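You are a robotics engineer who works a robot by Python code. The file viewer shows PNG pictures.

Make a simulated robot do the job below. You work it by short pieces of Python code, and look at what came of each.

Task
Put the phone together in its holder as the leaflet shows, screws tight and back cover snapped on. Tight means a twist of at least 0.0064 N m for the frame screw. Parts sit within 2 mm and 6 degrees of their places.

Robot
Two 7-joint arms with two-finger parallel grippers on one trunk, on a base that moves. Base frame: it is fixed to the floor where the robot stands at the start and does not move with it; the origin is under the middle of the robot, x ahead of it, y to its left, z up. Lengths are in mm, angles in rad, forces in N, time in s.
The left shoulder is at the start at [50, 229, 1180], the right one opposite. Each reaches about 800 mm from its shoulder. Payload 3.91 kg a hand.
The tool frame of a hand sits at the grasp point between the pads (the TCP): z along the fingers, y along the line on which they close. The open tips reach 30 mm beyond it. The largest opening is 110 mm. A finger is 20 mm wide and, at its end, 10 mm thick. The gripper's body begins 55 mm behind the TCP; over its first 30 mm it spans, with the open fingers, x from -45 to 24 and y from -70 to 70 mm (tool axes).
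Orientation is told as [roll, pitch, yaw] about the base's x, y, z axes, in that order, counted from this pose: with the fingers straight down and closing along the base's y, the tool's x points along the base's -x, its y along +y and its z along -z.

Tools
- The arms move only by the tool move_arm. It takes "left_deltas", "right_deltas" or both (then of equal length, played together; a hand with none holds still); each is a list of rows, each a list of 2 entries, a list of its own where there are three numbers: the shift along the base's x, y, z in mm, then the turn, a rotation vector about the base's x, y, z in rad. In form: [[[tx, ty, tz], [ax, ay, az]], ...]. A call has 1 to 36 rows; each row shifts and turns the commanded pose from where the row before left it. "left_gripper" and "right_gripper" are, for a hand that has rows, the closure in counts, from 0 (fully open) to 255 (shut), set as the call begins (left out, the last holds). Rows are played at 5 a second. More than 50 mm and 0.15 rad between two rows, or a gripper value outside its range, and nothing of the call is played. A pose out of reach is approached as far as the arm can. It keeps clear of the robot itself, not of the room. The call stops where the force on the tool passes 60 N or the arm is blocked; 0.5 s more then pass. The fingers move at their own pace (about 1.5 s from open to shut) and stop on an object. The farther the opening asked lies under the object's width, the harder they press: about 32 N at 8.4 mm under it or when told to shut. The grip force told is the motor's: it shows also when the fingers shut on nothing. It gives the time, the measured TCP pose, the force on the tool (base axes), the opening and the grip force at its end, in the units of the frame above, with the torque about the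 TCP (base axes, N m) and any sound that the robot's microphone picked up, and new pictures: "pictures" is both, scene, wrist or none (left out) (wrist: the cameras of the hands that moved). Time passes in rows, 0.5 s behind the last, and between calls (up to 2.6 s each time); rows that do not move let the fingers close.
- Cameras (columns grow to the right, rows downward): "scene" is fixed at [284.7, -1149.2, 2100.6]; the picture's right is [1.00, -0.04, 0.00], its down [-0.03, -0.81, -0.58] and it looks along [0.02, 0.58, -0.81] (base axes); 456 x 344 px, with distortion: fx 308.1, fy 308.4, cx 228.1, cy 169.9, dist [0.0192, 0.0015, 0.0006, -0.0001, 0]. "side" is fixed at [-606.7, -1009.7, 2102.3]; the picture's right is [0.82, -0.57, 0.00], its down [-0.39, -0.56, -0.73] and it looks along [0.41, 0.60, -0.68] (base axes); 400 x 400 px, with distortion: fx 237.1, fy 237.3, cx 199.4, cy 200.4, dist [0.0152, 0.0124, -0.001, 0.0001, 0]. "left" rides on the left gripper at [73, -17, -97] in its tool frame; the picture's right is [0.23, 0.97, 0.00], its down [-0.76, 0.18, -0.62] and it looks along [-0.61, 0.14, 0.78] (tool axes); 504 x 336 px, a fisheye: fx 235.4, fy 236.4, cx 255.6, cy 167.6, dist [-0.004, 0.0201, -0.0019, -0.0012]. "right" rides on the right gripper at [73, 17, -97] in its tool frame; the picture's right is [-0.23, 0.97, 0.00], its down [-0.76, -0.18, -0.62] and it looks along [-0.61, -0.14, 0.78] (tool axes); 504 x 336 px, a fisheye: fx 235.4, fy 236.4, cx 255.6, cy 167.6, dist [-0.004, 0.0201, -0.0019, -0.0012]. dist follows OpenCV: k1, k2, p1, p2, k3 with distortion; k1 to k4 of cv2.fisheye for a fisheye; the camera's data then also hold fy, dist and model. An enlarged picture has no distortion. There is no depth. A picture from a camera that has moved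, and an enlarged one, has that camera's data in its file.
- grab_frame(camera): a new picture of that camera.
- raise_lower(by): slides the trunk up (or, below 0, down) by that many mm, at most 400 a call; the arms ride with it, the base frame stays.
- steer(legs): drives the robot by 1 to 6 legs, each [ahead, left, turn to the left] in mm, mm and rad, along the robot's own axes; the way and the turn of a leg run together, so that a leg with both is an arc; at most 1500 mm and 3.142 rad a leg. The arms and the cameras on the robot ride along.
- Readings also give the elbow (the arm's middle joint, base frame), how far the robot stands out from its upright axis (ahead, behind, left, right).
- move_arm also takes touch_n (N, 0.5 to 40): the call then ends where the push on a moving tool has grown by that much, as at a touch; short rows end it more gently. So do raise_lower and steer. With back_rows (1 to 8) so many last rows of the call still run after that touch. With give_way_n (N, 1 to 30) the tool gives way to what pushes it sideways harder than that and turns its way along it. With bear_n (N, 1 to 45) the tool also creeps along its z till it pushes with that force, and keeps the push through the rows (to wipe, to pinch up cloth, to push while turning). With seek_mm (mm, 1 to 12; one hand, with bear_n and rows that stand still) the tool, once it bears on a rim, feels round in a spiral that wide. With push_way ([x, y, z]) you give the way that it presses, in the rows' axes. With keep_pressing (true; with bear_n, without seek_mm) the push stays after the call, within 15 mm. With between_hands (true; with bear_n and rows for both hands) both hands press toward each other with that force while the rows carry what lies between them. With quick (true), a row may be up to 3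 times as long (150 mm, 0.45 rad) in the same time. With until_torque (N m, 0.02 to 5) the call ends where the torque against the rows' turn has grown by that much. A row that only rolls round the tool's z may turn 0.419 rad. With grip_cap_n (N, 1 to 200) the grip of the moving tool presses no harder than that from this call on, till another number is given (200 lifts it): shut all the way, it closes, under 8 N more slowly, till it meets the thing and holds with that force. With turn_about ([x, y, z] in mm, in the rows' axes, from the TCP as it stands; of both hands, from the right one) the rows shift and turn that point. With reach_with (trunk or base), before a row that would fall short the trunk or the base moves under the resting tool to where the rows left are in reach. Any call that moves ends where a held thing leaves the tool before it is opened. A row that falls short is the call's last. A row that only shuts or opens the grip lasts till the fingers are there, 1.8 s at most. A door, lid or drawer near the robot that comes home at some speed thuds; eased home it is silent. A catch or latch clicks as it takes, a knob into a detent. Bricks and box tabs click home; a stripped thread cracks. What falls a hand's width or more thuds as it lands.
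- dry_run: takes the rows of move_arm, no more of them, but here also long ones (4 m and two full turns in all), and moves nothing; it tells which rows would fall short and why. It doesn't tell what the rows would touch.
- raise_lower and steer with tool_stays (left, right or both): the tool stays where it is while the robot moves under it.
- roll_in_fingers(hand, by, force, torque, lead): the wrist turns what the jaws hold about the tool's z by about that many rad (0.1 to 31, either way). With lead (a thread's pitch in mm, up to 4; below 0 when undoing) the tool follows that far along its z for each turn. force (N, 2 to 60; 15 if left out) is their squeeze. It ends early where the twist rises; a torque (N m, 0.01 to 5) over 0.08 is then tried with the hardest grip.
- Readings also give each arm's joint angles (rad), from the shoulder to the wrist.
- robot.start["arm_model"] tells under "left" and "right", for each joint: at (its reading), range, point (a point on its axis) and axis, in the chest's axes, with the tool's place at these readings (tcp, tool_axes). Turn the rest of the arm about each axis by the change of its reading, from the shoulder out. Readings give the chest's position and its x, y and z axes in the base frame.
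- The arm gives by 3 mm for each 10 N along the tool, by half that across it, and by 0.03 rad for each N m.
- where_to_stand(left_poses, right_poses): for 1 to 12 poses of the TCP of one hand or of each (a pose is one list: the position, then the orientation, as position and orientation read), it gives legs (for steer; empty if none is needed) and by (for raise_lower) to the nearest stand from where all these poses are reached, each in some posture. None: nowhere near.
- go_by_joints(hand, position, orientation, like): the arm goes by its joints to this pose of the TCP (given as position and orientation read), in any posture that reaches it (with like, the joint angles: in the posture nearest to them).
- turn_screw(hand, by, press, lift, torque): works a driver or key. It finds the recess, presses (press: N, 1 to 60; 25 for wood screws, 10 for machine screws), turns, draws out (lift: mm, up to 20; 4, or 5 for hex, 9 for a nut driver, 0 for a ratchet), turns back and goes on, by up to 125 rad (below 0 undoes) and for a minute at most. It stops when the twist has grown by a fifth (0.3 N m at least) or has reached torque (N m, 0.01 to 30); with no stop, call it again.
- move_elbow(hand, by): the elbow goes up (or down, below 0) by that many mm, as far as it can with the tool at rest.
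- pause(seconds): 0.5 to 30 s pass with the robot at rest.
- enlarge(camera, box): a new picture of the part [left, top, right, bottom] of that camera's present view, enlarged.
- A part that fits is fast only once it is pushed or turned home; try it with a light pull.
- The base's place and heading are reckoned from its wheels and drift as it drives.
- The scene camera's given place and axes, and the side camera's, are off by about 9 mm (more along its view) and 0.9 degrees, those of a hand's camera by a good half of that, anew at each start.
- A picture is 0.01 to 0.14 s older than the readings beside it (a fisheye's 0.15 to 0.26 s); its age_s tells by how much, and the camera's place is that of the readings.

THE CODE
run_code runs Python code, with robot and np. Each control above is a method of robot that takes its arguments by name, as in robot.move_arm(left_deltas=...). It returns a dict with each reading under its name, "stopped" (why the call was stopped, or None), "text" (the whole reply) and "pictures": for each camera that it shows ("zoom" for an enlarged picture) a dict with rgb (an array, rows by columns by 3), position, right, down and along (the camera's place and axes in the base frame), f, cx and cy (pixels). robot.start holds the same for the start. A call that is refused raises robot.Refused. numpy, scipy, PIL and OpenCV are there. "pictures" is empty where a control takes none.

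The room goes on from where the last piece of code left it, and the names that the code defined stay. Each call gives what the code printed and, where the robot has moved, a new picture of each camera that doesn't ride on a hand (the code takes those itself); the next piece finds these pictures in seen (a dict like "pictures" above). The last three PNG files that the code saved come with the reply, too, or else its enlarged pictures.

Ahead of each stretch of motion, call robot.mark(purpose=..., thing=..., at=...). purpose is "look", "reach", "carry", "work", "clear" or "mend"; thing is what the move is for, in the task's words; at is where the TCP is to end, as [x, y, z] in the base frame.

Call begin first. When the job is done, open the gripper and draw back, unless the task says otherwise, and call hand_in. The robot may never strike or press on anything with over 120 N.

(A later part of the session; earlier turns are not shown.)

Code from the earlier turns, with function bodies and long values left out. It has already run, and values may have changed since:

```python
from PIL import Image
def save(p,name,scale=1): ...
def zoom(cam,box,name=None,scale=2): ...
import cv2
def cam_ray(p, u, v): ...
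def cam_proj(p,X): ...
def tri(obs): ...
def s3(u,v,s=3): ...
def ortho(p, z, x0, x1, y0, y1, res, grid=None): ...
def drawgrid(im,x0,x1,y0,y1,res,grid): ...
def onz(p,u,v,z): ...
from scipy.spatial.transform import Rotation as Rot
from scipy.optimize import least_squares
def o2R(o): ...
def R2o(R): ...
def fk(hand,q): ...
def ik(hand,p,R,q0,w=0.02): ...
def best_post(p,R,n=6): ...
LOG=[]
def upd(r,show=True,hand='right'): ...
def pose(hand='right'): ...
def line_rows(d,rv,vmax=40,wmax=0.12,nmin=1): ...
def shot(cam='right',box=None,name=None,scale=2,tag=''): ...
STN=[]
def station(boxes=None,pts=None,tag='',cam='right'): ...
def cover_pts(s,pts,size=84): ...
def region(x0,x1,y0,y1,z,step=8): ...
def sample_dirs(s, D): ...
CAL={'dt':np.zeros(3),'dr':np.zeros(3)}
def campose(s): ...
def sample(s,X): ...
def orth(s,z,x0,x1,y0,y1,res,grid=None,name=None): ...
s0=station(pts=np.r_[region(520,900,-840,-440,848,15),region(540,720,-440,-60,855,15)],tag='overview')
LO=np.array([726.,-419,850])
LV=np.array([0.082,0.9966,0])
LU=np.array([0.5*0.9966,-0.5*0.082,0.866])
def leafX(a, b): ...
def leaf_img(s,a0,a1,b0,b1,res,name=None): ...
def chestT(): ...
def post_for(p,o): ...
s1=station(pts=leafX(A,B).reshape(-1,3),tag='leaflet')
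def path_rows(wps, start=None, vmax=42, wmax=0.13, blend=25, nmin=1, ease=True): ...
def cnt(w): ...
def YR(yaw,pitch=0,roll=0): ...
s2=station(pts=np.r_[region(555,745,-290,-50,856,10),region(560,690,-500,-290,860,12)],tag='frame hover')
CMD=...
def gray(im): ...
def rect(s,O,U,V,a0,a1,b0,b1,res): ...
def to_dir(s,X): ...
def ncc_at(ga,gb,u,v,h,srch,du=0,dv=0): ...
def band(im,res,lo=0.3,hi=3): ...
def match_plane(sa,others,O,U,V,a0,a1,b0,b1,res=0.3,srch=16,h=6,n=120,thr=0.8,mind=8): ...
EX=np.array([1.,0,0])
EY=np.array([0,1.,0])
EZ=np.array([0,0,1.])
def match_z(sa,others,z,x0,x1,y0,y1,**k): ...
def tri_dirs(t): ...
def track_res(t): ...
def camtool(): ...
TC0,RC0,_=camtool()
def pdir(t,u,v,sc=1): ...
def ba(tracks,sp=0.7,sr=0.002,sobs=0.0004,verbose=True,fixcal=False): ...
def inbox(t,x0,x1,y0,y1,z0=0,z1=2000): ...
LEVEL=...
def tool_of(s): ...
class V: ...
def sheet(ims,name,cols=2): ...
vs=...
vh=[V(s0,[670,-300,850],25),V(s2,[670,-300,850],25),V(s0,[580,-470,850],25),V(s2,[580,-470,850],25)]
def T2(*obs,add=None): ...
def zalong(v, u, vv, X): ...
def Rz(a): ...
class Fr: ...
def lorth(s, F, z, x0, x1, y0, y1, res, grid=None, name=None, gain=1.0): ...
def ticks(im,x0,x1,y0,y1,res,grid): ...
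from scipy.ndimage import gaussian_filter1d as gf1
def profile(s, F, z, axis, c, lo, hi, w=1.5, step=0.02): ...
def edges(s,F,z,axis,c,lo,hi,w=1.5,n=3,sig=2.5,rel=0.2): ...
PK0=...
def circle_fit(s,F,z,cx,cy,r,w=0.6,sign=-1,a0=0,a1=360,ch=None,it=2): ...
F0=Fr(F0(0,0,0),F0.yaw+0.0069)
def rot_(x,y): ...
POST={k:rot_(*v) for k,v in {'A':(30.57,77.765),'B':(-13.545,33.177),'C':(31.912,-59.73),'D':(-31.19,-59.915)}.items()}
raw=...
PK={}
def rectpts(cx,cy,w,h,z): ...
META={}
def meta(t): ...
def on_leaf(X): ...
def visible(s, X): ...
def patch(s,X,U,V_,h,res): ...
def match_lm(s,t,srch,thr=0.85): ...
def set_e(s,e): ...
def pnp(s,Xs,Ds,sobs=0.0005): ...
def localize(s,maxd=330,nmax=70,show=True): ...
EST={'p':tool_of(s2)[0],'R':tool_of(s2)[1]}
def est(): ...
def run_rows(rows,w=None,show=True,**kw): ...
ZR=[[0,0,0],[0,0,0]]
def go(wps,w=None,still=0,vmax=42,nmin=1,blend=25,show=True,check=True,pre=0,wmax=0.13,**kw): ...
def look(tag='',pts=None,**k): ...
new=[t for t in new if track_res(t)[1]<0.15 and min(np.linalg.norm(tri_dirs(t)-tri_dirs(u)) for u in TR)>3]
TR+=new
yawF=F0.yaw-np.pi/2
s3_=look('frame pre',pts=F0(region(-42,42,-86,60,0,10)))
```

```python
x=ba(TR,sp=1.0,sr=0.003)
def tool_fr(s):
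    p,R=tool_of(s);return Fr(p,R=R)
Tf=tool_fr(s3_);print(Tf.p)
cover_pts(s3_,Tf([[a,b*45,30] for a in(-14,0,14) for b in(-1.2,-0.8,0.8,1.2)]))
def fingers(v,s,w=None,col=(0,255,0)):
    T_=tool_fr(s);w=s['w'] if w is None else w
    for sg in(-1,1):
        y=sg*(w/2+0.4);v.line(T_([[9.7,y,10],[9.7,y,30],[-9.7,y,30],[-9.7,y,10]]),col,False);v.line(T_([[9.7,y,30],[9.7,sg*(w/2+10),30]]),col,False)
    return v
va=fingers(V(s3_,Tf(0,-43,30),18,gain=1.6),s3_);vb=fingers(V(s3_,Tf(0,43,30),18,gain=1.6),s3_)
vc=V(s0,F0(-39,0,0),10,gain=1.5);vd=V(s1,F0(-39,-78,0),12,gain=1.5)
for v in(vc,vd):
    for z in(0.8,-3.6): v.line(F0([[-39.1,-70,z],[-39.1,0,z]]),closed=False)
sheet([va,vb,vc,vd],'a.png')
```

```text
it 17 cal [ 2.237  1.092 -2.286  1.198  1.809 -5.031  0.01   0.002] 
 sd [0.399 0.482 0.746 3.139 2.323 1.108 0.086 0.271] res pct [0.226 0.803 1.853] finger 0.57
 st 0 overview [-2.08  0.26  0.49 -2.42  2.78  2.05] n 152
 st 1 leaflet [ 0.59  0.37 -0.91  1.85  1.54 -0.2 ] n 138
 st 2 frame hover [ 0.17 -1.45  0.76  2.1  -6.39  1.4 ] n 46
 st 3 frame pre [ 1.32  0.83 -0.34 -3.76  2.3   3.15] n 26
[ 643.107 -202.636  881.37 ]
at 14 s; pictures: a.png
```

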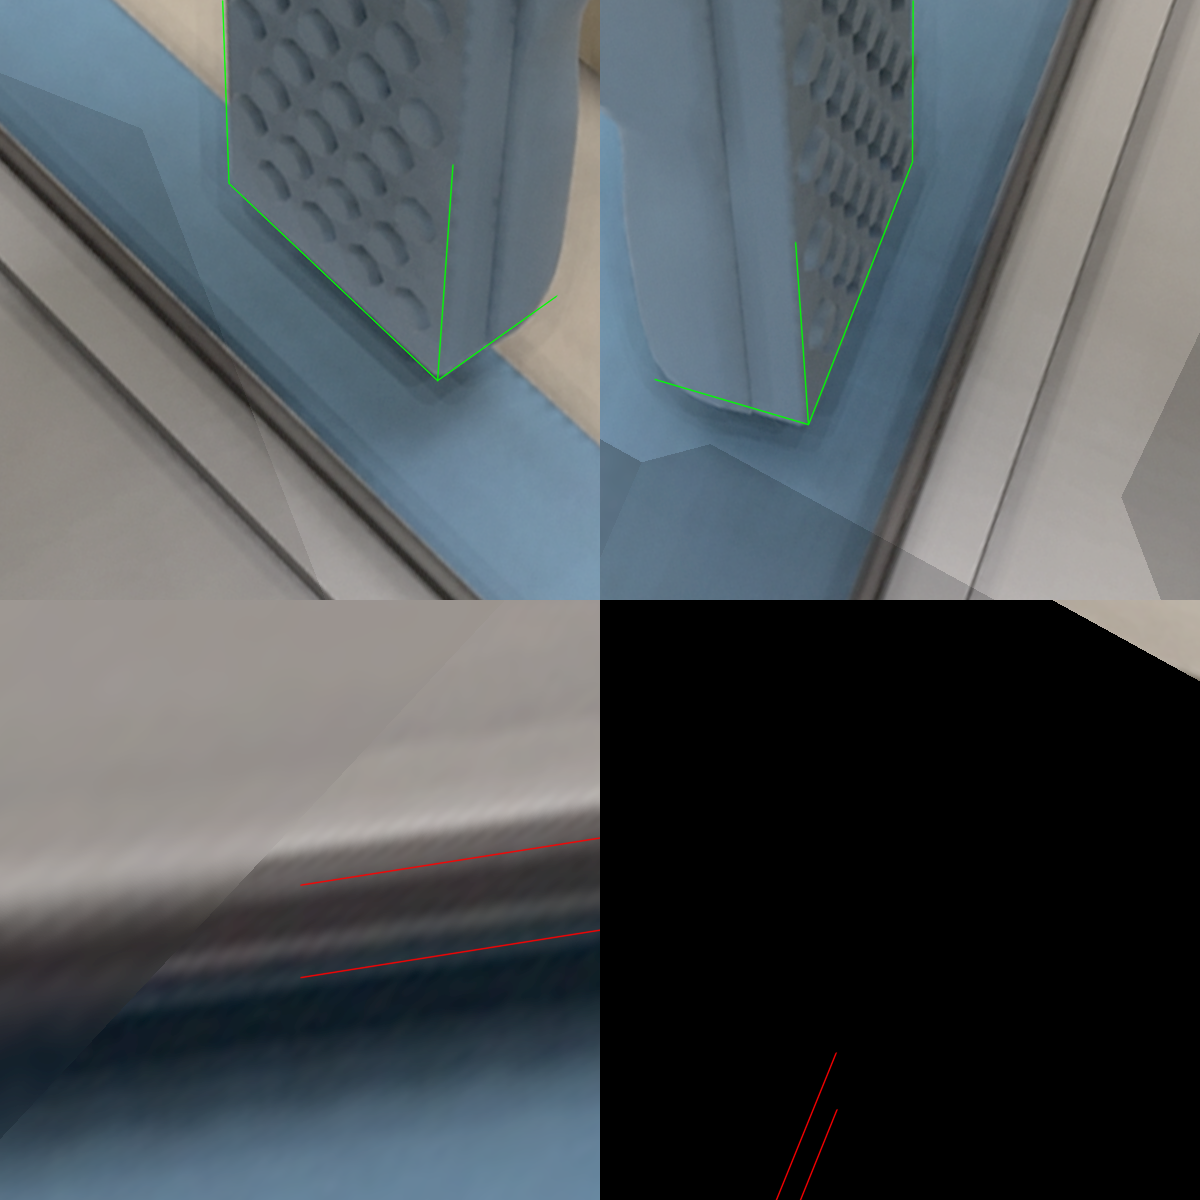

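```python
def post_dirs(s,F,keys='ABCD',z=3.5,r=2.77):
    out={}
    for k in keys:
        X=F(*POST[k],z)
        if not visible(s,X): continue
        cover_ok=sample(s,X[None,None])[1].all()
        if not cover_ok: continue
        c=circle_fit(s,F,z,*POST[k],r,ch=[1,1,0],w=1.0,it=2);c=circle_fit(s,F,z,c[0],c[1],r,ch=[1,1,0],w=0.3,it=1)
        if c[3]<0.06 and abs(c[2]-r)<0.15: out[k]=to_dir(s,F(c[0],c[1],z))
    return out
def fit_frame(ss,F,tilt=False):
    obs=[(s,k,d) for s in ss for k,d in post_dirs(s,F).items()]
    def mk(v): return Fr(F.p+v[:3],R=Rot.from_rotvec([v[4],v[5],v[3]]).as_matrix()@F.R)
    def f(v): return np.r_[np.concatenate([(to_dir(s,mk(v)(*POST[k],3.5))-d)/0.0004 for s,k,d in obs]),v[2]/3,v[4:]/(0.02 if tilt else 1e-5)]
    q=least_squares(f,np.zeros(6),x_scale=[1,1,1,.01,.01,.01]);print([(s['id'],k) for s,k,d in obs],'res',np.abs(q.fun).max().round(2));return mk(q.x)
F0=Fr(F0.p+[-0.3,-0.8,0.2],F0.yaw)
F0=fit_frame([s0,s2,s3_],F0);print(F0)
print(fit_frame([s0,s2,s3_],F0,True))
zt=np.median([tri_dirs(t)[2] for t in LEVEL[1][0]]);print('text z',zt)
a=T2((vh[0],292,340),(vh[1],355,287));b=T2((vh[2],256,357),(vh[3],359,326));print(a,b)
H0=Fr((a[0]+b[0])/2,-0.0815)
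for c in(-39.3,39.3):
    for lo,hi in((-80,-60),(60,80)): print('rec X',c,lo,edges(s0,H0,0,0,c,lo,hi,1.5),edges(s2,H0,0,0,c,lo,hi,1.5),edges(s3_,H0,0,0,c,lo,hi,1.5))
for c in(-84.8,84.8):
    for lo,hi in((-35,-20),(20,35)): print('rec Y',c,lo,edges(s0,H0,0,1,c,lo,hi,1.5),edges(s2,H0,0,1,c,lo,hi,1.5),edges(s3_,H0,0,1,c,lo,hi,1.5))
vc=V(s0,F0(-39,0,0),10,gain=1.5);vd=V(s0,F0(-39,-70,0),10,gain=1.5)
for v in(vc,vd):
    for z in(0.8,-3.6): v.line(F0([[-39.1,-70,z],[-39.1,0,z]]),closed=False)
sheet([vc,vd],'a.png')
```

```text
[(2, 'B'), (2, 'C'), (2, 'D'), (3, 'B'), (3, 'C'), (3, 'D')] res 1.65
Fr([ 644.75 -202.03  848.75], yaw 1.4895, up [0. 0.])
[(2, 'B'), (2, 'C'), (2, 'D'), (3, 'B'), (3, 'C'), (3, 'D')] res 0.81
Fr([ 644.56 -201.9   849.32], yaw 1.4879, up [0.007 0.002])
text z 851.3284911869382
(array([ 666.59, -304.35,  850.86]), np.float64(0.13)) (array([ 574.41, -466.18,  850.81]), np.float64(0.1))
rec X -39.3 -80 [(-39.3, -4.4), (-38.82, 0.9)] [(-39.44, -3.2), (-38.85, 0.6)] [(-39.41, -4.1)]
rec X -39.3 60 [(-39.24, -2.9), (-38.62, 0.7)] [(-39.24, -4.3)] [(-39.25, -3.9)]
rec X 39.3 -80 [(38.69, -5.2), (39.3, 6.2)] [(38.14, -2.5), (39.19, 4.3)] [(39.1, 2.9)]
rec X 39.3 60 [(38.77, -4.4), (39.49, 5.9)] [(38.44, -6.3), (39.49, 4.1)] [(37.87, -0.3), (38.91, 1.0)]
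rec Y -84.8 -35 [(-84.37, -1.7), (-83.84, 0.4)] [(-84.49, -3.7)] [(-84.51, -3.5)]
rec Y -84.8 20 [(-84.46, -1.4)] [(-84.22, -4.3)] [(-84.0, -2.5)]
rec Y 84.8 -35 [(83.39, -4.0), (84.84, 6.1)] [(84.32, 2.0)] [(83.84, -0.5), (84.18, 1.8)]
rec Y 84.8 20 [(83.37, -2.5), (84.69, 5.7)] [(83.45, -0.4), (84.45, 1.8)] [(83.39, -0.2), (83.95, -0.5), (84.37, 0.9)]
at 14 s; pictures: a.png
```

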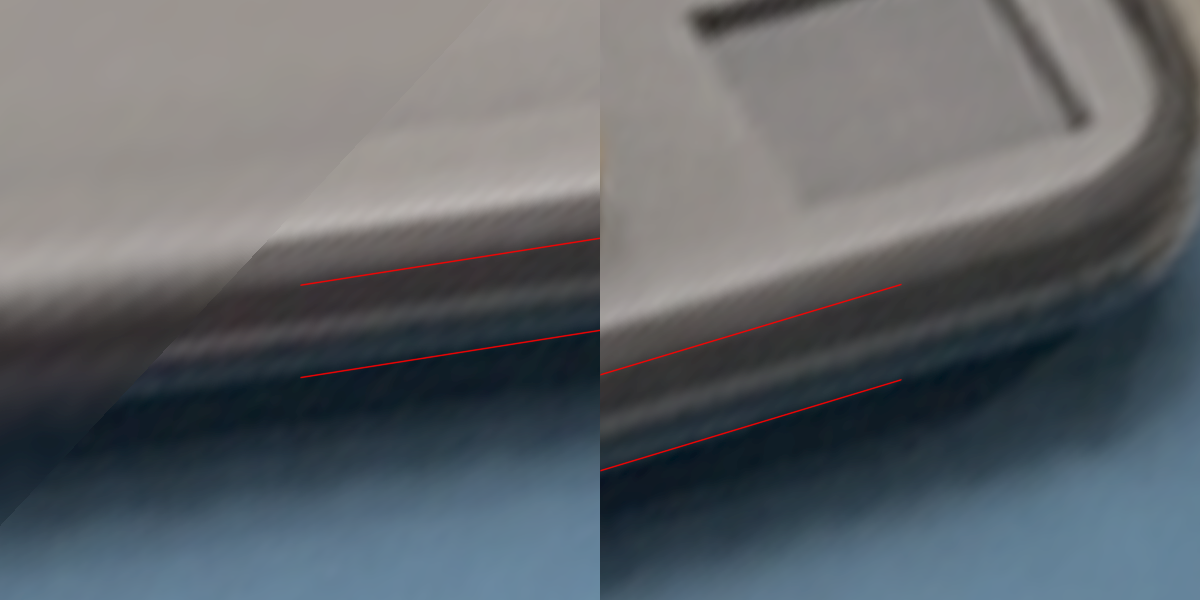

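```python
print(T2((vs[1],305,120),(vs[3],124,243)),T2((vs[0],253,58),(vs[2],87,331)),T2((vs[1],51,243),(vs[3],340,441)))
F0.p[2]=849.25
H0=Fr(H0(0.0,0.1,0),-0.0815-0.0012)
EST['p'],EST['R']=tool_of(s3_)
go([(F0(0,0,27.8),YR(F0.yaw-np.pi/2))],nmin=2)
s4=look('frame grasp')
print(F0.inv(EST['p']))
```

```text
(array([ 721.87, -232.26,  848.98]), np.float64(0.12)) (array([ 563.05, -215.55,  849.66]), np.float64(0.0)) (array([ 701.36, -238.24,  852.76]), np.float64(0.12))
t 14.7 stop None | p [645.7, -201.4, 878.8] o [0.001, -0.002, -0.085] F [-0.1, 0.5, 0.2] M [0.0, 0.0, -0.01] w 90.0 g 0.1
    ["right joints allow a turn about the tool's z of: [4.712, -1.571]"]
st 4 lm 26/27 inl 26 med 0.49 e [-0.32  0.79 -0.2  -1.1   3.23  3.59] sd [0.03 0.04 0.03 0.42 0.61 0.18] 
   tool [ 644.04 -201.05  877.5 ] [-0.001 -0.001 -0.083]
   vs expected [-0.72  0.98  0.45] [-0.7 -0.8 -1.5]
[ 0.914  0.792 28.246]
at 15 s; pictures: scene, side, 133_zoom.png, 134_zoom.png, 135_zoom.png
```

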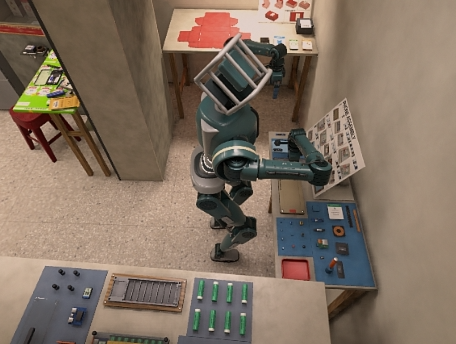

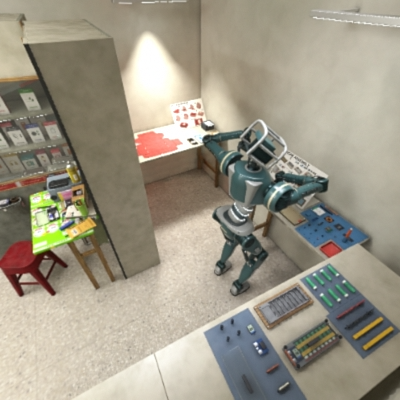

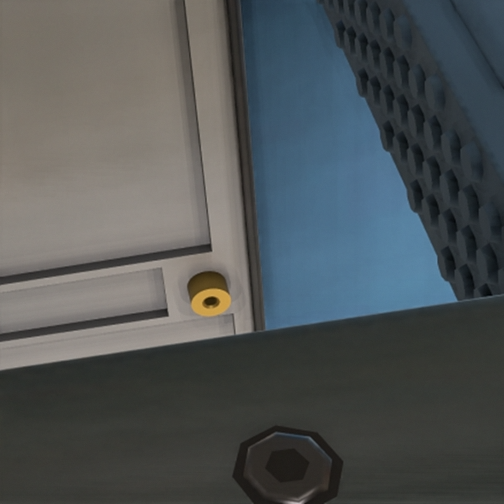

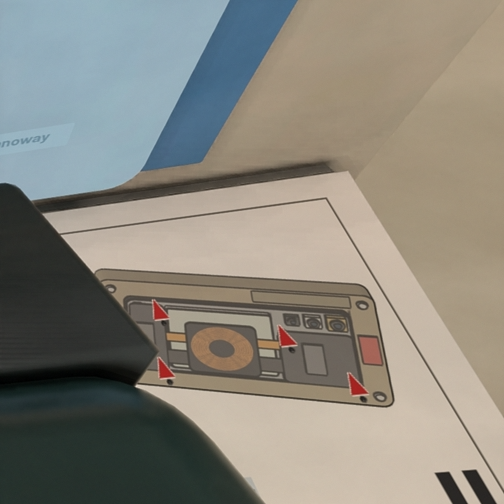

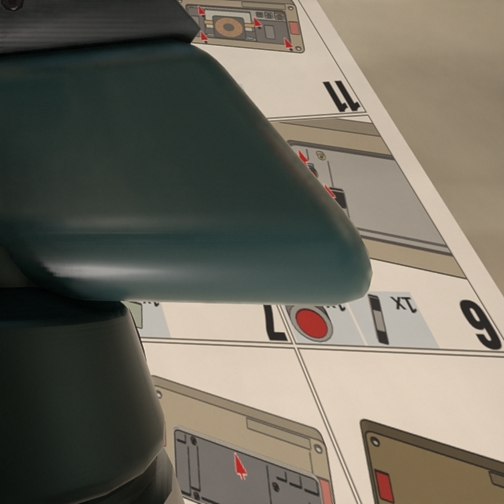

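```python
for L in LOG[-4:]:
    c=np.array(L['chest position']);A_=np.array(L['chest axes']).T
    p,R,_=fk('right',L['right_joint angles']);pl,_,_=fk('left',L['left_joint angles'])
    print(L['time_s'],L['right_joint angles'],L['right_position'],'fk',(np.array([295.5,-219.5,1180])+Rz(0.0083)@p).round(1),'chest',c,L['chest axes'][0],L['chest axes'][1],'left',L['left_position'],L['left_joint angles'])
for s in STN: print(s['id'],tool_of(s)[0].round(2),'reading',s['tcp'][0],'cam-derived',(s['C']-s['R']@RC0.T@TC0).round(2),R2o(s['R']@RC0.T),R2o(s['tcp'][1]),R2o(tool_of(s)[1]))
```

```text
11.0 [1.976, 0.552, -1.868, 2.327, -1.958, 1.449, -1.234] [689.9, -310.2, 1045.1] fk [ 691.5 -311.3 1045.2] chest [ 295.3 -218.4 1179.5] [1.0, 0.0083, 0.0] [-0.0083, 1.0, 0.0001] left [573.0, 111.2, 1099.0] [1.641, 1.504, -1.19, 2.342, -1.243, 1.885, -2.25]
12.7 [1.676, 0.251, -1.799, 1.908, -1.538, 1.353, -1.417] [647.8, -210.7, 950.8] fk [ 648.2 -211.6  951.5] chest [ 295.3 -218.2 1179.5] [1.0, 0.0083, 0.0] [-0.0083, 1.0, -0.0001] left [573.1, 111.3, 1099.0] [1.641, 1.504, -1.19, 2.342, -1.243, 1.885, -2.25]
13.9 [1.571, 0.197, -1.915, 1.859, -1.677, 1.243, -1.368] [641.7, -202.3, 882.3] fk [ 643.3 -204.4  884.3] chest [ 295.4 -218.1 1177.9] [1.0, 0.0082, 0.0] [-0.0082, 1.0, 0.0] left [573.0, 111.3, 1099.1] [1.644, 1.503, -1.187, 2.34, -1.239, 1.888, -2.248]
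14.7 [1.56, 0.192, -1.92, 1.841, -1.684, 1.236, -1.377] [645.7, -201.4, 878.8] fk [ 646.1 -203.1  879.1] chest [ 295.5 -218.1 1177.9] [1.0, 0.0083, 0.0] [-0.0083, 1.0, 0.0] left [573.0, 111.3, 1099.0] [1.644, 1.503, -1.189, 2.34, -1.239, 1.888, -2.248]
0 [ 617.02 -576.01 1085.04] reading [ 619.  -576.7 1084.1] cam-derived [ 619.1  -576.27 1084.55] [0.003 0.002 0.008] [0.003 0.001 0.01 ] [0.    0.004 0.01 ]
1 [ 690.53 -310.53 1043.89] reading [ 689.9 -310.2 1045.1] cam-derived [ 689.93 -310.89 1044.8 ] [ 0.005 -0.6   -0.081] [ 0.005 -0.599 -0.082] [ 0.007 -0.599 -0.083]
2 [ 647.98 -211.89  951.4 ] reading [ 647.8 -210.7  950.8] cam-derived [ 647.81 -210.44  950.64] [-0.006  0.004 -0.075] [-0.006  0.003 -0.076] [-0.004 -0.002 -0.073]
3 [ 643.11 -202.64  881.37] reading [ 641.7 -202.3  882.3] cam-derived [ 641.79 -203.46  881.7 ] [ 0.002 -0.003 -0.086] [ 0.001 -0.002 -0.085] [-0.002 -0.001 -0.083]
4 [ 644.04 -201.05  877.5 ] reading [ 645.7 -201.4  878.8] cam-derived [ 644.36 -201.84  877.69] [ 0.001 -0.004 -0.086] [ 0.001 -0.002 -0.085] [-0.001 -0.001 -0.083]
at 15 s; pictures: none, as the robot has not moved
```

```python
def retire(F,x0,x1,y0,y1):
    n=0
    for t in TR:
        if len(t)<2 and 'X' not in meta(t): continue
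        X=F.inv(meta(t).get('X',None) if 'X' in meta(t) else tri_dirs(t))
        if meta(t)['alive'] and x0<X[0]<x1 and y0<X[1]<y1 and abs(X[2])<12: meta(t)['alive']=False;n+=1
    return n
print(retire(F0,-42,42,-87,87))
run_rows([ZR],w=73.5)
s5=look('frame gripped',pts=F0([[*POST[k],3.5] for k in 'BCD']))
print(fit_frame([s5],F0),F0);save(s5['full'],'a.png',2)
```

```text
6
t 15.2 stop None | p [646.0, -201.4, 878.8] o [-0.001, 0.004, -0.084] F [1.5, 0.4, 0.1] M [0.0, 0.12, 0.02] w 76.9 g 11.9
    ["right joints allow a turn about the tool's z of: [4.712, -1.571]"]
st 5 lm 23/24 inl 23 med 0.38 e [ 1.29 -0.38 -1.28 -1.86  3.43  4.74] sd [0.03 0.06 0.04 0.58 0.77 0.2 ] 
   tool [ 645.55 -201.27  875.82] [-0.001  0.007 -0.082]
   vs expected [ 1.51 -0.21 -1.68] [0.4 8.2 0.4]
[(5, 'B')] res 0.0
Fr([ 644.81 -202.26  849.25], yaw 1.4794, up [0. 0.]) Fr([ 644.75 -202.03  849.25], yaw 1.4895, up [0. 0.])
at 15 s; pictures: scene, side, a.png
```

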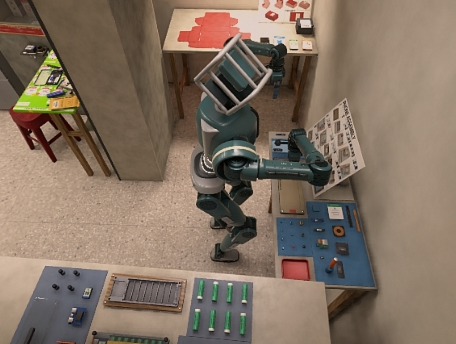

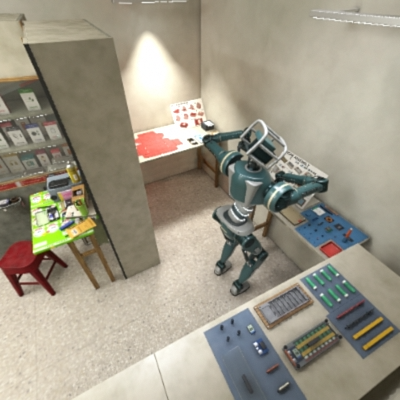

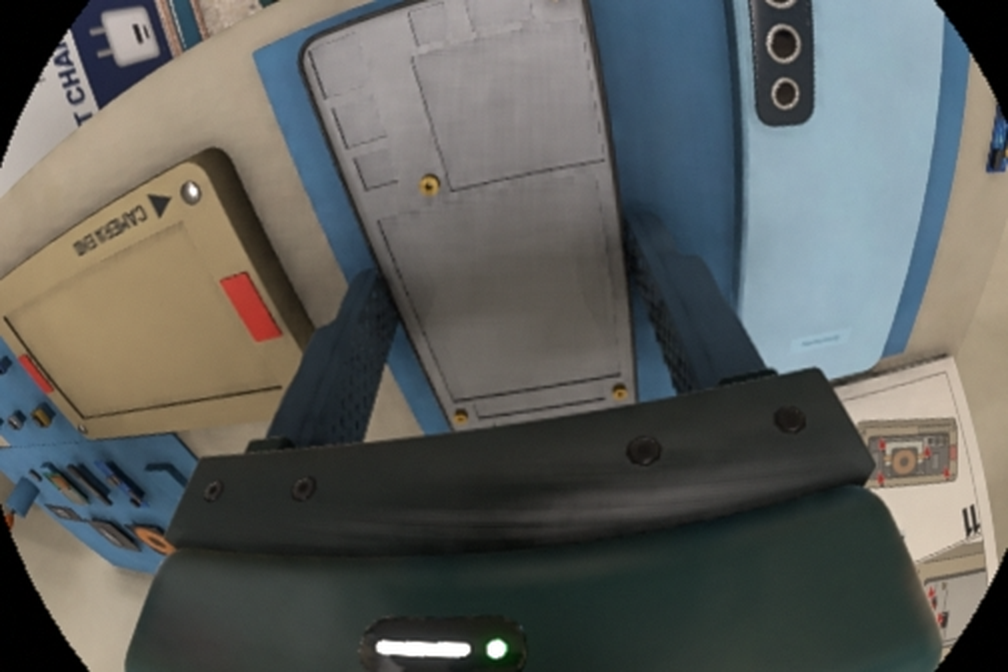

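```python
print([ (s['id'],s['full']['age_s']) for s in STN])
s6=look('same, no time')
upd(robot.pause(seconds=0.5))
s7=look('after pause')
sheet([V(s7,F0(0,0,0),60)],'a.png')
```

```text
[(0, 0.226), (1, 0.229), (2, 0.237), (3, 0.222), (4, 0.225), (5, 0.211)]
st 6 lm 23/24 inl 23 med 0.30 e [ 1.29 -0.37 -1.28 -1.97  3.36  4.73] sd [0.03 0.06 0.04 0.57 0.76 0.19] 
   tool [ 645.55 -201.25  875.82] [-0.001  0.007 -0.082]
   vs expected [-0.    0.01 -0.  ] [-0.1 -0.1 -0. ]
t 15.7 stop None | p [645.9, -201.3, 878.8] o [-0.001, 0.004, -0.084] F [1.9, -0.2, 0.1] M [-0.01, 0.04, 0.02] w 76.9 g 12.2
st 7 lm 23/24 inl 23 med 0.23 e [ 1.26 -0.4  -1.17 -1.95  1.8   4.7 ] sd [0.03 0.06 0.03 0.57 0.75 0.19] 
   tool [ 645.4  -201.27  875.9 ] [-0.001  0.006 -0.082]
   vs expected [-0.15 -0.01  0.09] [-0.1 -1.2  0.4]
at 16 s; pictures: scene, side, a.png
```

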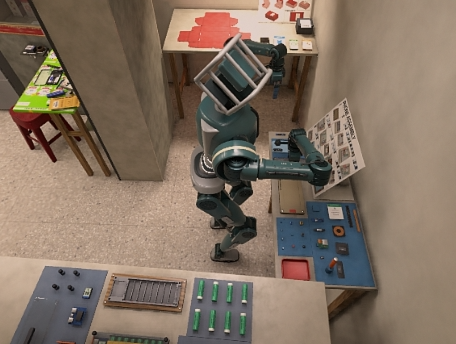

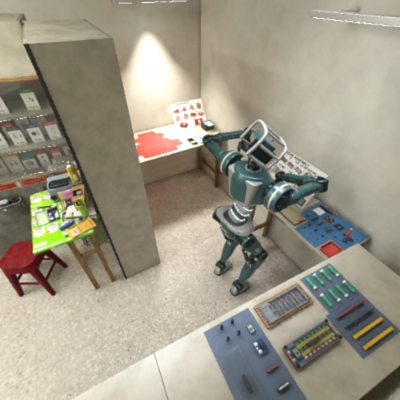

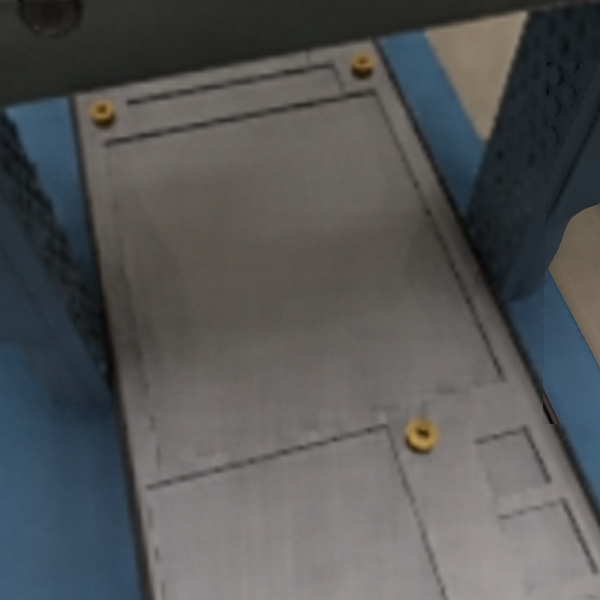

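```python
def rel(Fa,Fb): return Fr(Fa.inv(Fb.p),R=Fa.R.T@Fb.R)   # b in a
def mul(Fa,Fb): return Fr(Fa(Fb.p),R=Fa.R@Fb.R)
def inv(F): return Fr(-F.R.T@F.p,R=F.R.T)
def estF(): return Fr(EST['p'],R=EST['R'])
def tool_for(target,G): 
    T_=mul(target,inv(G));return T_.p,T_.R
G=rel(estF(),Fr(F0.p+[0,0.6,0],F0.yaw))
FT=Fr(H0(0,0,-1.8+3.8),H0.yaw)   # the frame's deck once seated
p,R=tool_for(Fr(FT(0,0,7),FT.yaw),G);print(p,R2o(R))
robot.mark(purpose='carry',thing='frame',at=(p-[0,0,7]).tolist())
c=est()
go([(c[0]+[-3,0,32],c[1]),(p+[0,0,25],R),(p,R)],still=2,blend=15)
s8=look('frame over holder',pts=FT(region(-42,42,-88,88,7,10)))
save(s8['full'],'a.png',2)
lorth(s8,H0,9,-55,55,-100,100,0.14,10,'b.png');
```

```text
[ 620.669 -385.811  886.488] [-0.001  0.006 -1.654]
t 19.0 stop None | p [621.8, -387.8, 888.8] o [0.001, 0.003, -1.655] F [1.1, -0.5, -1.7] M [0.01, -0.02, -0.05] w 76.9 g 12.2
    ["right joints allow a turn about the tool's z of: [3.142, -2.967]"]
st 8 lm 12/17 inl 12 med 0.41 e [ 2.98 -1.08 -1.38  1.57  7.98  2.52] sd [0.12 0.09 0.12 2.09 1.55 0.57] 
   tool [ 623.64 -389.02  885.98] [-0.007  0.003 -1.653]
   vs expected [ 2.97 -3.21 -0.5 ] [-2.7  6.3  1.5]
at 19 s; pictures: scene, side, a.png, b.png
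```

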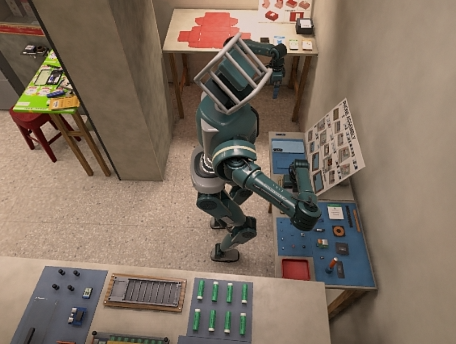

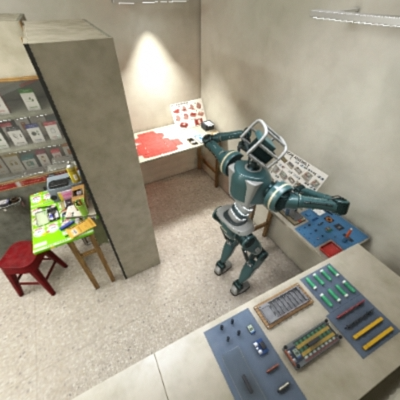

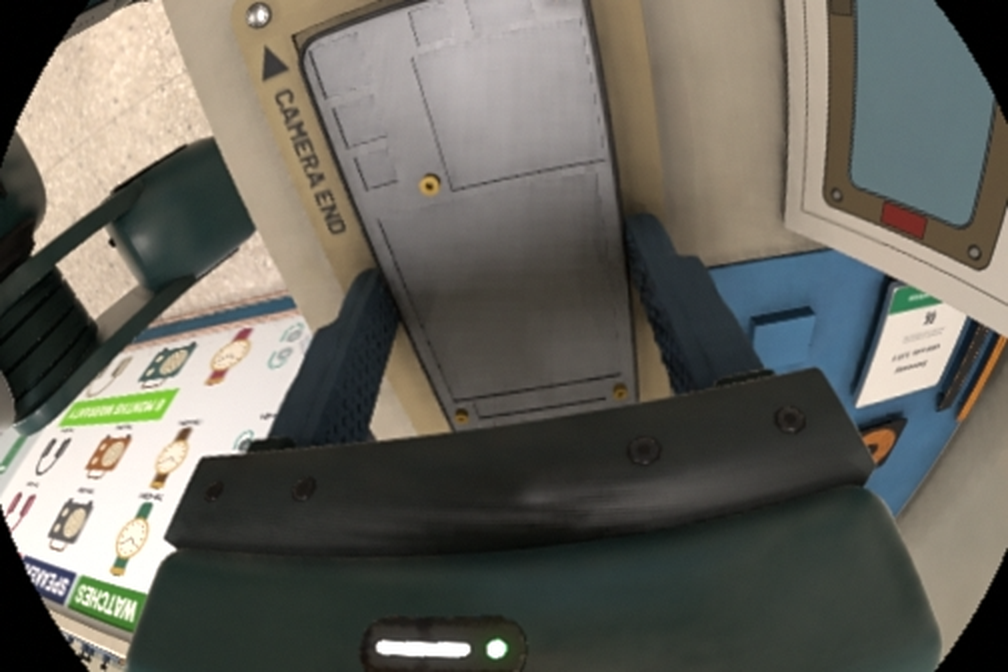

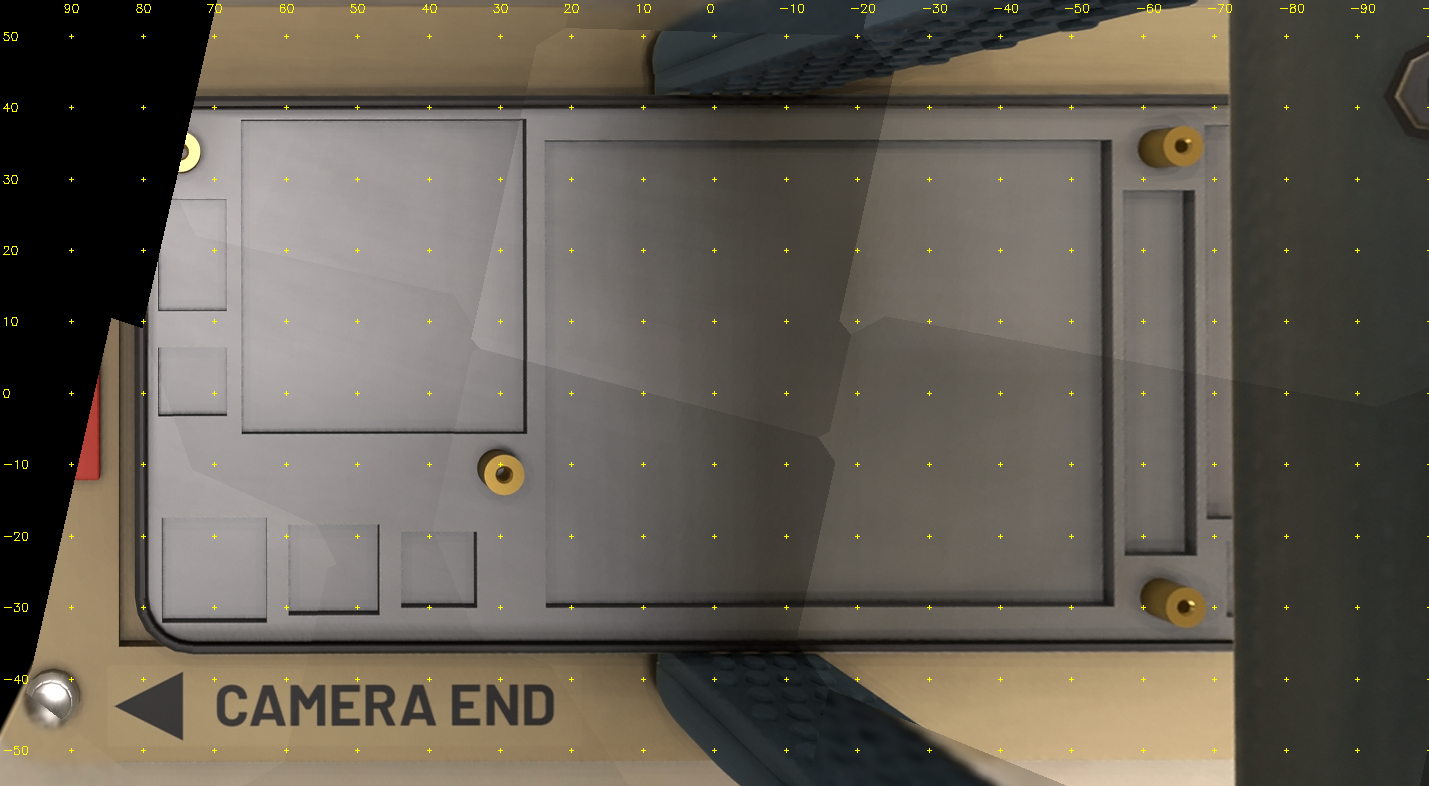

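```python
def addnew(new,tol=0.12,sep=3):
    Xs=np.array([tri_dirs(u) for u in TR if len(u)>1 and meta(u)['alive']]);k=0
    for t in new:
        X,e=track_res(t)
        if e<tol and np.linalg.norm(Xs-X,axis=1).min()>sep: TR.append(t);Xs=np.r_[Xs,[X]];k+=1
    return k
A2,B2=np.meshgrid(np.arange(270,411,10),np.arange(0,100,10))
cover_pts(s8,np.r_[leafX(A2,B2).reshape(-1,3),H0(region(-58,-40,0,100,0,8)),region(680,850,-620,-430,842,14)])
# the leaflet's plane, from the landmarks
LX=np.array([tri_dirs(t) for t in TR if len(t)>1 and on_leaf(tri_dirs(t))]);c_=LX.mean(0);nrm=np.linalg.svd(LX-c_)[2][2];print('leaf',len(LX),c_,nrm,np.std((LX-c_)@nrm))
nrm*=np.sign(nrm[2]);LV=np.cross(EZ,nrm);LV/=np.linalg.norm(LV);LV*=np.sign(LV[1]);LU=np.cross(nrm,LV);LU*=np.sign(LU[2]);LO=LO-nrm*((LO-c_)@nrm)
n1=match_plane(s8,[s0,s1,s2],LO+410*LV,-LV,LU,270,415,-15,110,res=0.15,srch=1.5,h=3.5,n=40,mind=7)
n2=[t for t in match_z(s8,[s0,s2,s3_],851.3,562,586,-372,-280,res=0.1,srch=1.2,h=3.2,n=30,mind=5,thr=0.8) if H0.inv(tri_dirs(t))[0]<-41]
n3=match_z(s8,[s0,s1],845,680,850,-620,-430,res=0.2,srch=4,h=4,n=40,mind=8)
print(len(n1),len(n2),len(n3),addnew(n1,0.3),addnew(n2,0.3),addnew(n3,0.3))
ATT={'H0':H0,'FT':FT}
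def rebundle(**k):
    use=[t for t in TR if len(t)>1];Xa=np.array([tri_dirs(t) for t in use]);ba(use,sp=1.2,sr=0.004,**k);Xb=np.array([tri_dirs(t) for t in use])
    for F in ATT.values():
        w=1/(40+np.linalg.norm(Xa-F.p,axis=1))**3;w/=w.sum();ca=w@Xa;cb=w@Xb
        Rr=Rot.align_vectors(Xb-cb,Xa-ca,w)[0].as_matrix();dy=np.arctan2(Rr[1,0],Rr[0,0])
        F.p=cb+Rr@(F.p-ca);F.R=Rz(dy)@F.R
    for s in STN:
        if s['cam']=='right' and 'e' in s and sum(s['id'] in t for t in use)<3: s['stale']=True
    EST['p'],EST['R']=tool_of(STN[-1])
ATT['F0']=F0
rebundle();print(H0,F0)
```

```text
leaf 93 [ 805.111 -217.942  949.239] [-0.86   0.07   0.505] 0.23763535646466552
8 15 5 7 10 0
it 18 cal [ 2.741  1.132 -2.556  1.286 -1.04  -5.704  0.023  0.117] 
 sd [0.343 0.345 0.69  2.187 2.003 1.047 0.084 0.252] res pct [0.212 0.686 1.767] finger 0.44
 st 0 overview [-3.49  1.45  1.19 -1.17  2.59  0.3 ] n 168
 st 1 leaflet [-0.07  0.64 -0.3   1.88  0.78 -0.77] n 145
 st 2 frame hover [-0.48 -1.39  1.1   2.96 -8.87 -0.42] n 61
 st 3 frame pre [ 0.86  0.74  0.21 -2.4   0.76  1.32] n 36
 st 4 frame grasp [-0.77  0.68  0.35  0.33  1.71  1.73] n 26
 st 5 frame gripped [ 0.82 -0.5  -0.72 -0.47  1.8   2.87] n 23
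 st 6 same, no time [ 0.82 -0.49 -0.72 -0.56  1.74  2.87] n 23
 st 7 after pause [ 0.8  -0.52 -0.61 -0.55  0.17  2.84] n 23
 st 8 frame over holder [ 1.52 -0.59 -0.49  0.33  4.61  0.81] n 29
Fr([ 619.25 -384.55  852.17], yaw -0.0859, up [0. 0.]) Fr([ 643.9  -201.81  850.41], yaw 1.4866, up [0. 0.])
at 19 s; pictures: 180_zoom.png, 181_zoom.png, 182_zoom.png
```

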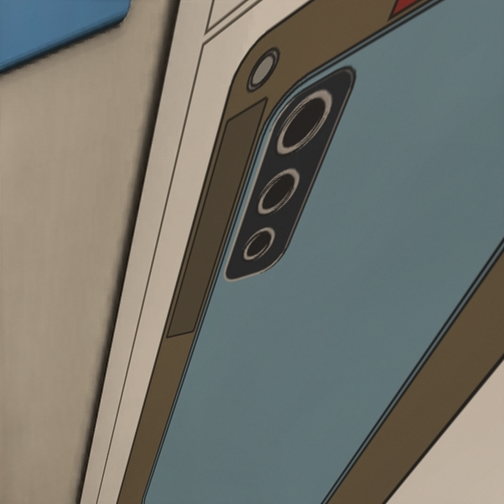

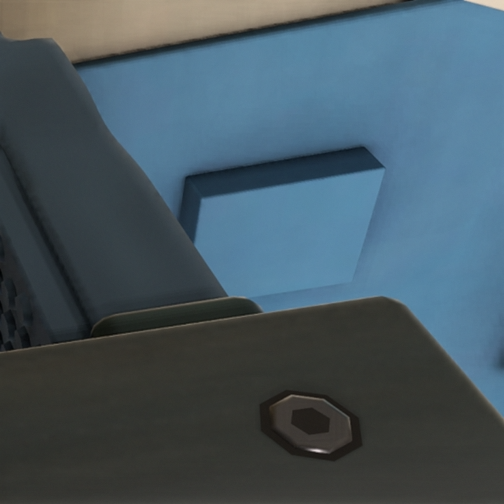

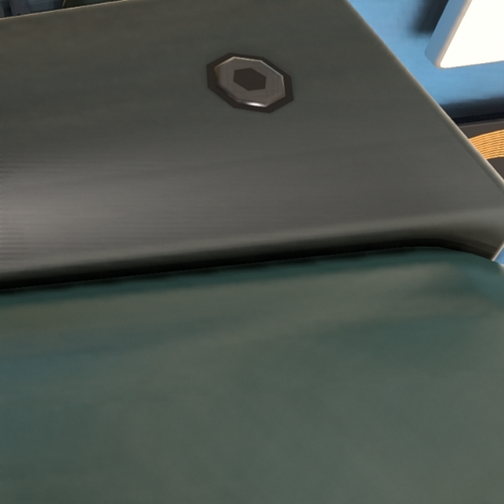

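```python
def tiny(): Image.fromarray(np.zeros((8,8,3),np.uint8)).save('t.png')
def rect_segs(cx,cy,w,h,z,trim=1.0,L=14,sides='xXyY',pol=1,name=''):
    out=[]
    for sd in sides:
        ax=0 if sd in'xX' else 1;sg=1 if sd.isupper() else -1
        c=(cx,cy)[ax]+sg*(w,h)[ax]/2;m=(cy,cx)[ax];half=(h,w)[ax]/2-trim;n=max(2,int(round(2*half/L)));b=np.linspace(m-half,m+half,n+1)
        out+=[dict(ax=ax,sg=sg,c=c,lo=b[i],hi=b[i+1],z=z,pol=pol,name=name,side=sd) for i in range(n)]
    return out
def seg_pt(g,c=None,t=None):
    c=g['c'] if c is None else c;t=(g['lo']+g['hi'])/2 if t is None else t
    return np.array([c,t,g['z']] if g['ax']==0 else [t,c,g['z']])
def measure_segs(s,F,segs,w=0.8,ming=0.8,vis=True,sig=2.5):
    out=[]
    for g in segs:
        ends=[F(seg_pt(g,t=t)) for t in(g['lo'],g['hi'])]
        if vis and not all(visible(s,X) for X in ends): continue
        if not sample(s,np.array([ends]))[1].all(): continue
        o,pr=profile(s,F,g['z'],g['ax'],g['c'],g['lo'],g['hi'],w+0.1);d=gf1(pr,sig,axis=0,order=1,mode='nearest')
        m=np.linalg.norm(d,axis=1) if g['pol']==0 else (d@np.array(g.get('ch',[.58,.58,.58])))*g['sg']*g['pol']
        i=m[5:-5].argmax()+5
        if i in(5,len(o)-6) or m[i]<ming: continue
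        c=o[i]+0.02*0.5*(m[i-1]-m[i+1])/(m[i-1]-2*m[i]+m[i+1])
        out.append((s,g,to_dir(s,F(seg_pt(g,c))),m[i]))
    return out
def seg_res(F,ob,dc=0,dz=0):
    s,g,d,_=ob;C,R=campose(s);c=F.inv(C);v=(R@d)@F.R;ax=g['ax']
    n=np.array([v[2],-v[ax]]);n/=np.linalg.norm(n);P=np.array([g['c']+dc,g['z']+dz])
    return float((P-np.array([c[ax],c[2]]))@n)*g['sg']
def fit_segs(F,obs,prior=(3,3,3,0.03,0.03,0.1),size=(),sig=0.05,show=True,rays=()):
    # size: names whose width/height may change
    def mk(v): return Fr(F.p+F.R@v[:3],R=F.R@Rot.from_rotvec(v[3:6]*1e-2).as_matrix())
    pr=np.array(prior,float)*[1,1,1,100,100,100]
    def f(v):
        G_=mk(v);r=[]
        for ob in obs:
            g=ob[1];dc=g['sg']*v[6+2*size.index(g['name'])+g['ax']]/2 if g['name'] in size else 0
            r.append(seg_res(G_,ob,dc)/sig)
        for s,P,d in rays: r+=list((to_dir(s,G_(P))-d)*np.linalg.norm(G_(P)-campose(s)[0])/sig)
        r=np.array(r);r=np.sign(r)*np.sqrt(4*np.log1p(r**2/4))
        return np.r_[r,v[:6]/pr,v[6:]/2]
    def f0(v):
        G_=mk(v);r=[seg_res(G_,ob,ob[1]['sg']*v[6+2*size.index(ob[1]['name'])+ob[1]['ax']]/2 if ob[1]['name'] in size else 0)/0.15 for ob in obs]
        for s,P,d in rays: r+=list((to_dir(s,G_(P))-d)*np.linalg.norm(G_(P)-campose(s)[0])/0.15)
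        return np.r_[r,v[:6]/pr,v[6:]/2]
    q=least_squares(f0,np.zeros(6+2*len(size)),loss='soft_l1');q=least_squares(f,q.x);sd=np.sqrt(np.diag(np.linalg.inv(q.jac.T@q.jac)))
    n=len(obs)+3*len(rays)
    if show: print('  n',len(obs),len(rays),'med res %.3f'%(np.median(np.abs(q.fun[:n]))*sig),'out',int((np.abs(q.fun[:n])>2.5).sum()),'sd',sd[:3].round(2),(sd[3:6]*10).round(1),'dsize',q.x[6:].round(2))
    return mk(q.x),q.x[6:]
REC=[78.7,169.0]
segs=rect_segs(0,0,*REC,0,trim=2,L=20,name='r')
obs=measure_segs(s0,H0,segs)+measure_segs(s2,H0,segs)+measure_segs(s3_,H0,segs)+measure_segs(s4,H0,segs)+measure_segs(s8,H0,[g for g in rect_segs(0,0,*REC,0,trim=1,L=8,name='r') if g['side']=='Y' and g['hi']<5])
H1,ds=fit_segs(H0,obs,size=('r',));print(H1,np.array(REC)+ds)
FSEG=[g for k,v in PK.items() for g in rect_segs(*v,0,name=k)]
def fit_frame_edges(ss,F,keys=None,prior=(3,3,3,0.03,0.03,0.1),posts='ABCD',w=0.8,show=True):
    for w_ in(w,0.35):
        obs=[o for s in ss for o in measure_segs(s,F,[g for g in FSEG if keys is None or g['name'] in keys],w_)]
        rays=[(s,np.r_[POST[k],PZ],d) for s in ss for k,d in post_dirs(s,F,posts,PZ).items()]
        F,_=fit_segs(F,obs,prior,rays=rays,show=show and w_<0.4)
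    return F
PZ=3.5
F0b=fit_frame_edges([s0,s2,s3_,s4],F0);print(F0b)
G=rel(tool_fr(s7),F0b);Fh=mul(tool_fr(s8),G);print('guess',Fh)
Fh=fit_frame_edges([s8],Fh);print(Fh,rel(H1,Fh),'in tool',rel(tool_fr(s8),Fh).p,G.p);tiny()
```

```text
n 80 0 med res 0.018 out 0 sd [0.01 0.01 0.02] [0.2 0.7 0.2] dsize [-0.12 -0.45]
Fr([ 619.27 -384.51  852.28], yaw -0.0856, up [ 0.004 -0.002]) [ 78.584 168.546]
  n 223 6 med res 0.066 out 29 sd [0.01 0.01 0.02] [0.3 0.6 0.1] dsize []
Fr([ 644.1  -201.81  850.1 ], yaw 1.4847, up [ 0.007 -0.003])
guess Fr([ 621.64 -387.75  860.51], yaw -0.0859, up [ 0.001 -0.005])
  n 68 1 med res 0.021 out 0 sd [0.01 0.01 0.03] [0.5 1.1 0.2] dsize []
Fr([ 621.73 -387.72  860.27], yaw -0.0834, up [0.002 0.001]) Fr([ 2.69 -2.98  8.01], yaw 0.0022, up [-0.003  0.003]) in tool [ 0.722 -0.423 26.606] [ 0.68  -0.512 26.365]
at 19 s; pictures: t.png
```

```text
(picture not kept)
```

```python
grp=[]
for P in rectpts(0,0,78.58,168.55,0):
    t={s['id']:to_dir(s,H1(P)) for s in(s0,s2,s3_,s4)};TR.append(t);meta(t)['alive']=False;grp.append(t)
LEVEL=[LEVEL[0],LEVEL[1],(grp,0.02)]
H0.p=H1.p.copy();H0.R=Rz(H1.yaw)
rebundle()
obs=measure_segs(s0,H0,segs)+measure_segs(s2,H0,segs)+measure_segs(s3_,H0,segs)+measure_segs(s4,H0,segs)+measure_segs(s8,H0,[g for g in rect_segs(0,0,*REC,0,trim=1,L=8,name='r') if g['side']=='Y' and g['hi']<5])
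H1,ds=fit_segs(H0,obs,size=('r',));print(H1);H0.p=H1.p.copy();H0.R=Rz(H1.yaw)
Fh=fit_frame_edges([s8],mul(tool_fr(s8),Fr([0.722,-0.423,26.6],R=G.R)));G=rel(tool_fr(s8),Fh);print(rel(H0,Fh))
p,R=tool_for(Fr(H0(0,-0.1,3.8+1.0),H0.yaw),G)
go([(p,R)],nmin=2,still=2)
s9=look('frame low',pts=H0(region(-42,42,-70,88,5,10)))
Fh=fit_frame_edges([s9],mul(tool_fr(s9),G));print(rel(H0,Fh));tiny()
```

```text
it 18 cal [ 2.731  0.723 -2.629 -1.466 -0.941 -5.563  0.036  0.124] 
 sd [0.296 0.278 0.687 1.671 1.727 1.005 0.084 0.252] res pct [0.203 0.677 1.755] finger 0.52
 st 0 overview [-3.85  1.62  1.37 -1.67  2.56  0.52] n 172
 st 1 leaflet [-0.37  0.75 -0.11  1.52  0.79 -0.26] n 145
 st 2 frame hover [-0.56 -1.34  1.02  2.33 -9.1  -0.27] n 65
 st 3 frame pre [ 0.98  0.69  0.12 -3.02  0.24  1.44] n 40
 st 4 frame grasp [-0.64  0.63  0.27 -0.28  1.19  1.85] n 30
 st 5 frame gripped [ 0.96 -0.55 -0.79 -1.06  1.32  3.01] n 23
 st 6 same, no time [ 0.96 -0.54 -0.79 -1.14  1.26  3.01] n 23
 st 7 after pause [ 0.93 -0.57 -0.68 -1.14 -0.31  2.98] n 23
 st 8 frame over holder [ 1.58 -0.69 -0.41  1.95  1.75  0.98] n 29
  n 80 0 med res 0.017 out 0 sd [0.01 0.01 0.02] [0.2 0.7 0.2] dsize [-0.13 -0.46]
Fr([ 619.42 -384.56  852.37], yaw -0.0855, up [ 0.001 -0.   ])
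  n 68 1 med res 0.022 out 0 sd [0.01 0.01 0.03] [0.5 1.1 0.2] dsize []
Fr([ 2.74 -2.97  7.99], yaw 0.0022, up [-0.     0.002])
t 19.9 stop None | p [619.4, -383.7, 885.8] o [0.002, -0.001, -1.65] F [0.2, -2.5, 2.8] M [-0.04, 0.19, 0.11] w 76.9 g 12.1
    ["right joints allow a turn about the tool's z of: [3.142, -2.967]"]
st 9 lm 23/31 inl 23 med 0.34 e [ 2.32 -2.28 -0.98  2.7   3.61 -0.4 ] sd [0.07 0.04 0.07 1.17 0.97 0.4 ] 
   tool [ 620.31 -385.47  884.75] [-0.003  0.003 -1.652]
   vs expected [0.53 0.12 1.  ] [-2.5  2.   4.1]
  n 70 1 med res 0.023 out 0 sd [0.01 0.01 0.03] [0.5 1.1 0.2] dsize []
Fr([ 0.47 -0.01  5.79], yaw 0.0040, up [0.002 0.003])
at 20 s; pictures: scene, side, t.png
```

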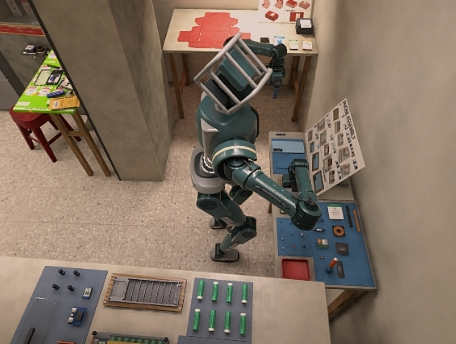

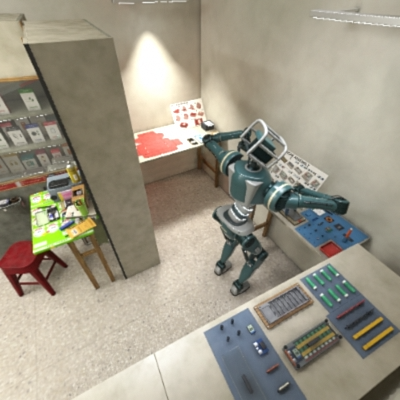

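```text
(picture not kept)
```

```python
Tf=tool_fr(s9);cover_pts(s9,Tf([[a,b*42,30] for a in(-16,0,16) for b in(-1.3,-0.8,0.8,1.3)]))
va=fingers(V(s9,Tf(0,-43,30),18,gain=1.5),s9);vb=fingers(V(s9,Tf(0,43,30),18,gain=1.5),s9)
print(H0.inv(Tf([[10,-39,30],[-10,-39,30],[10,39,30],[-10,39,30]])))
zs_=zoom('scene',[262,168,338,225],'b.png',3)
sheet([va,vb,V(s9,Tf(8,-43,30),9,gain=1.3),V(s9,Tf(8,43,30),9,gain=1.3)],'a.png')
```

```text
[[-38.165   9.113   2.54 ]
 [-38.087 -10.887   2.472]
 [ 39.834   9.42    2.304]
 [ 39.913 -10.58    2.237]]
at 20 s; pictures: b.png, a.png
```

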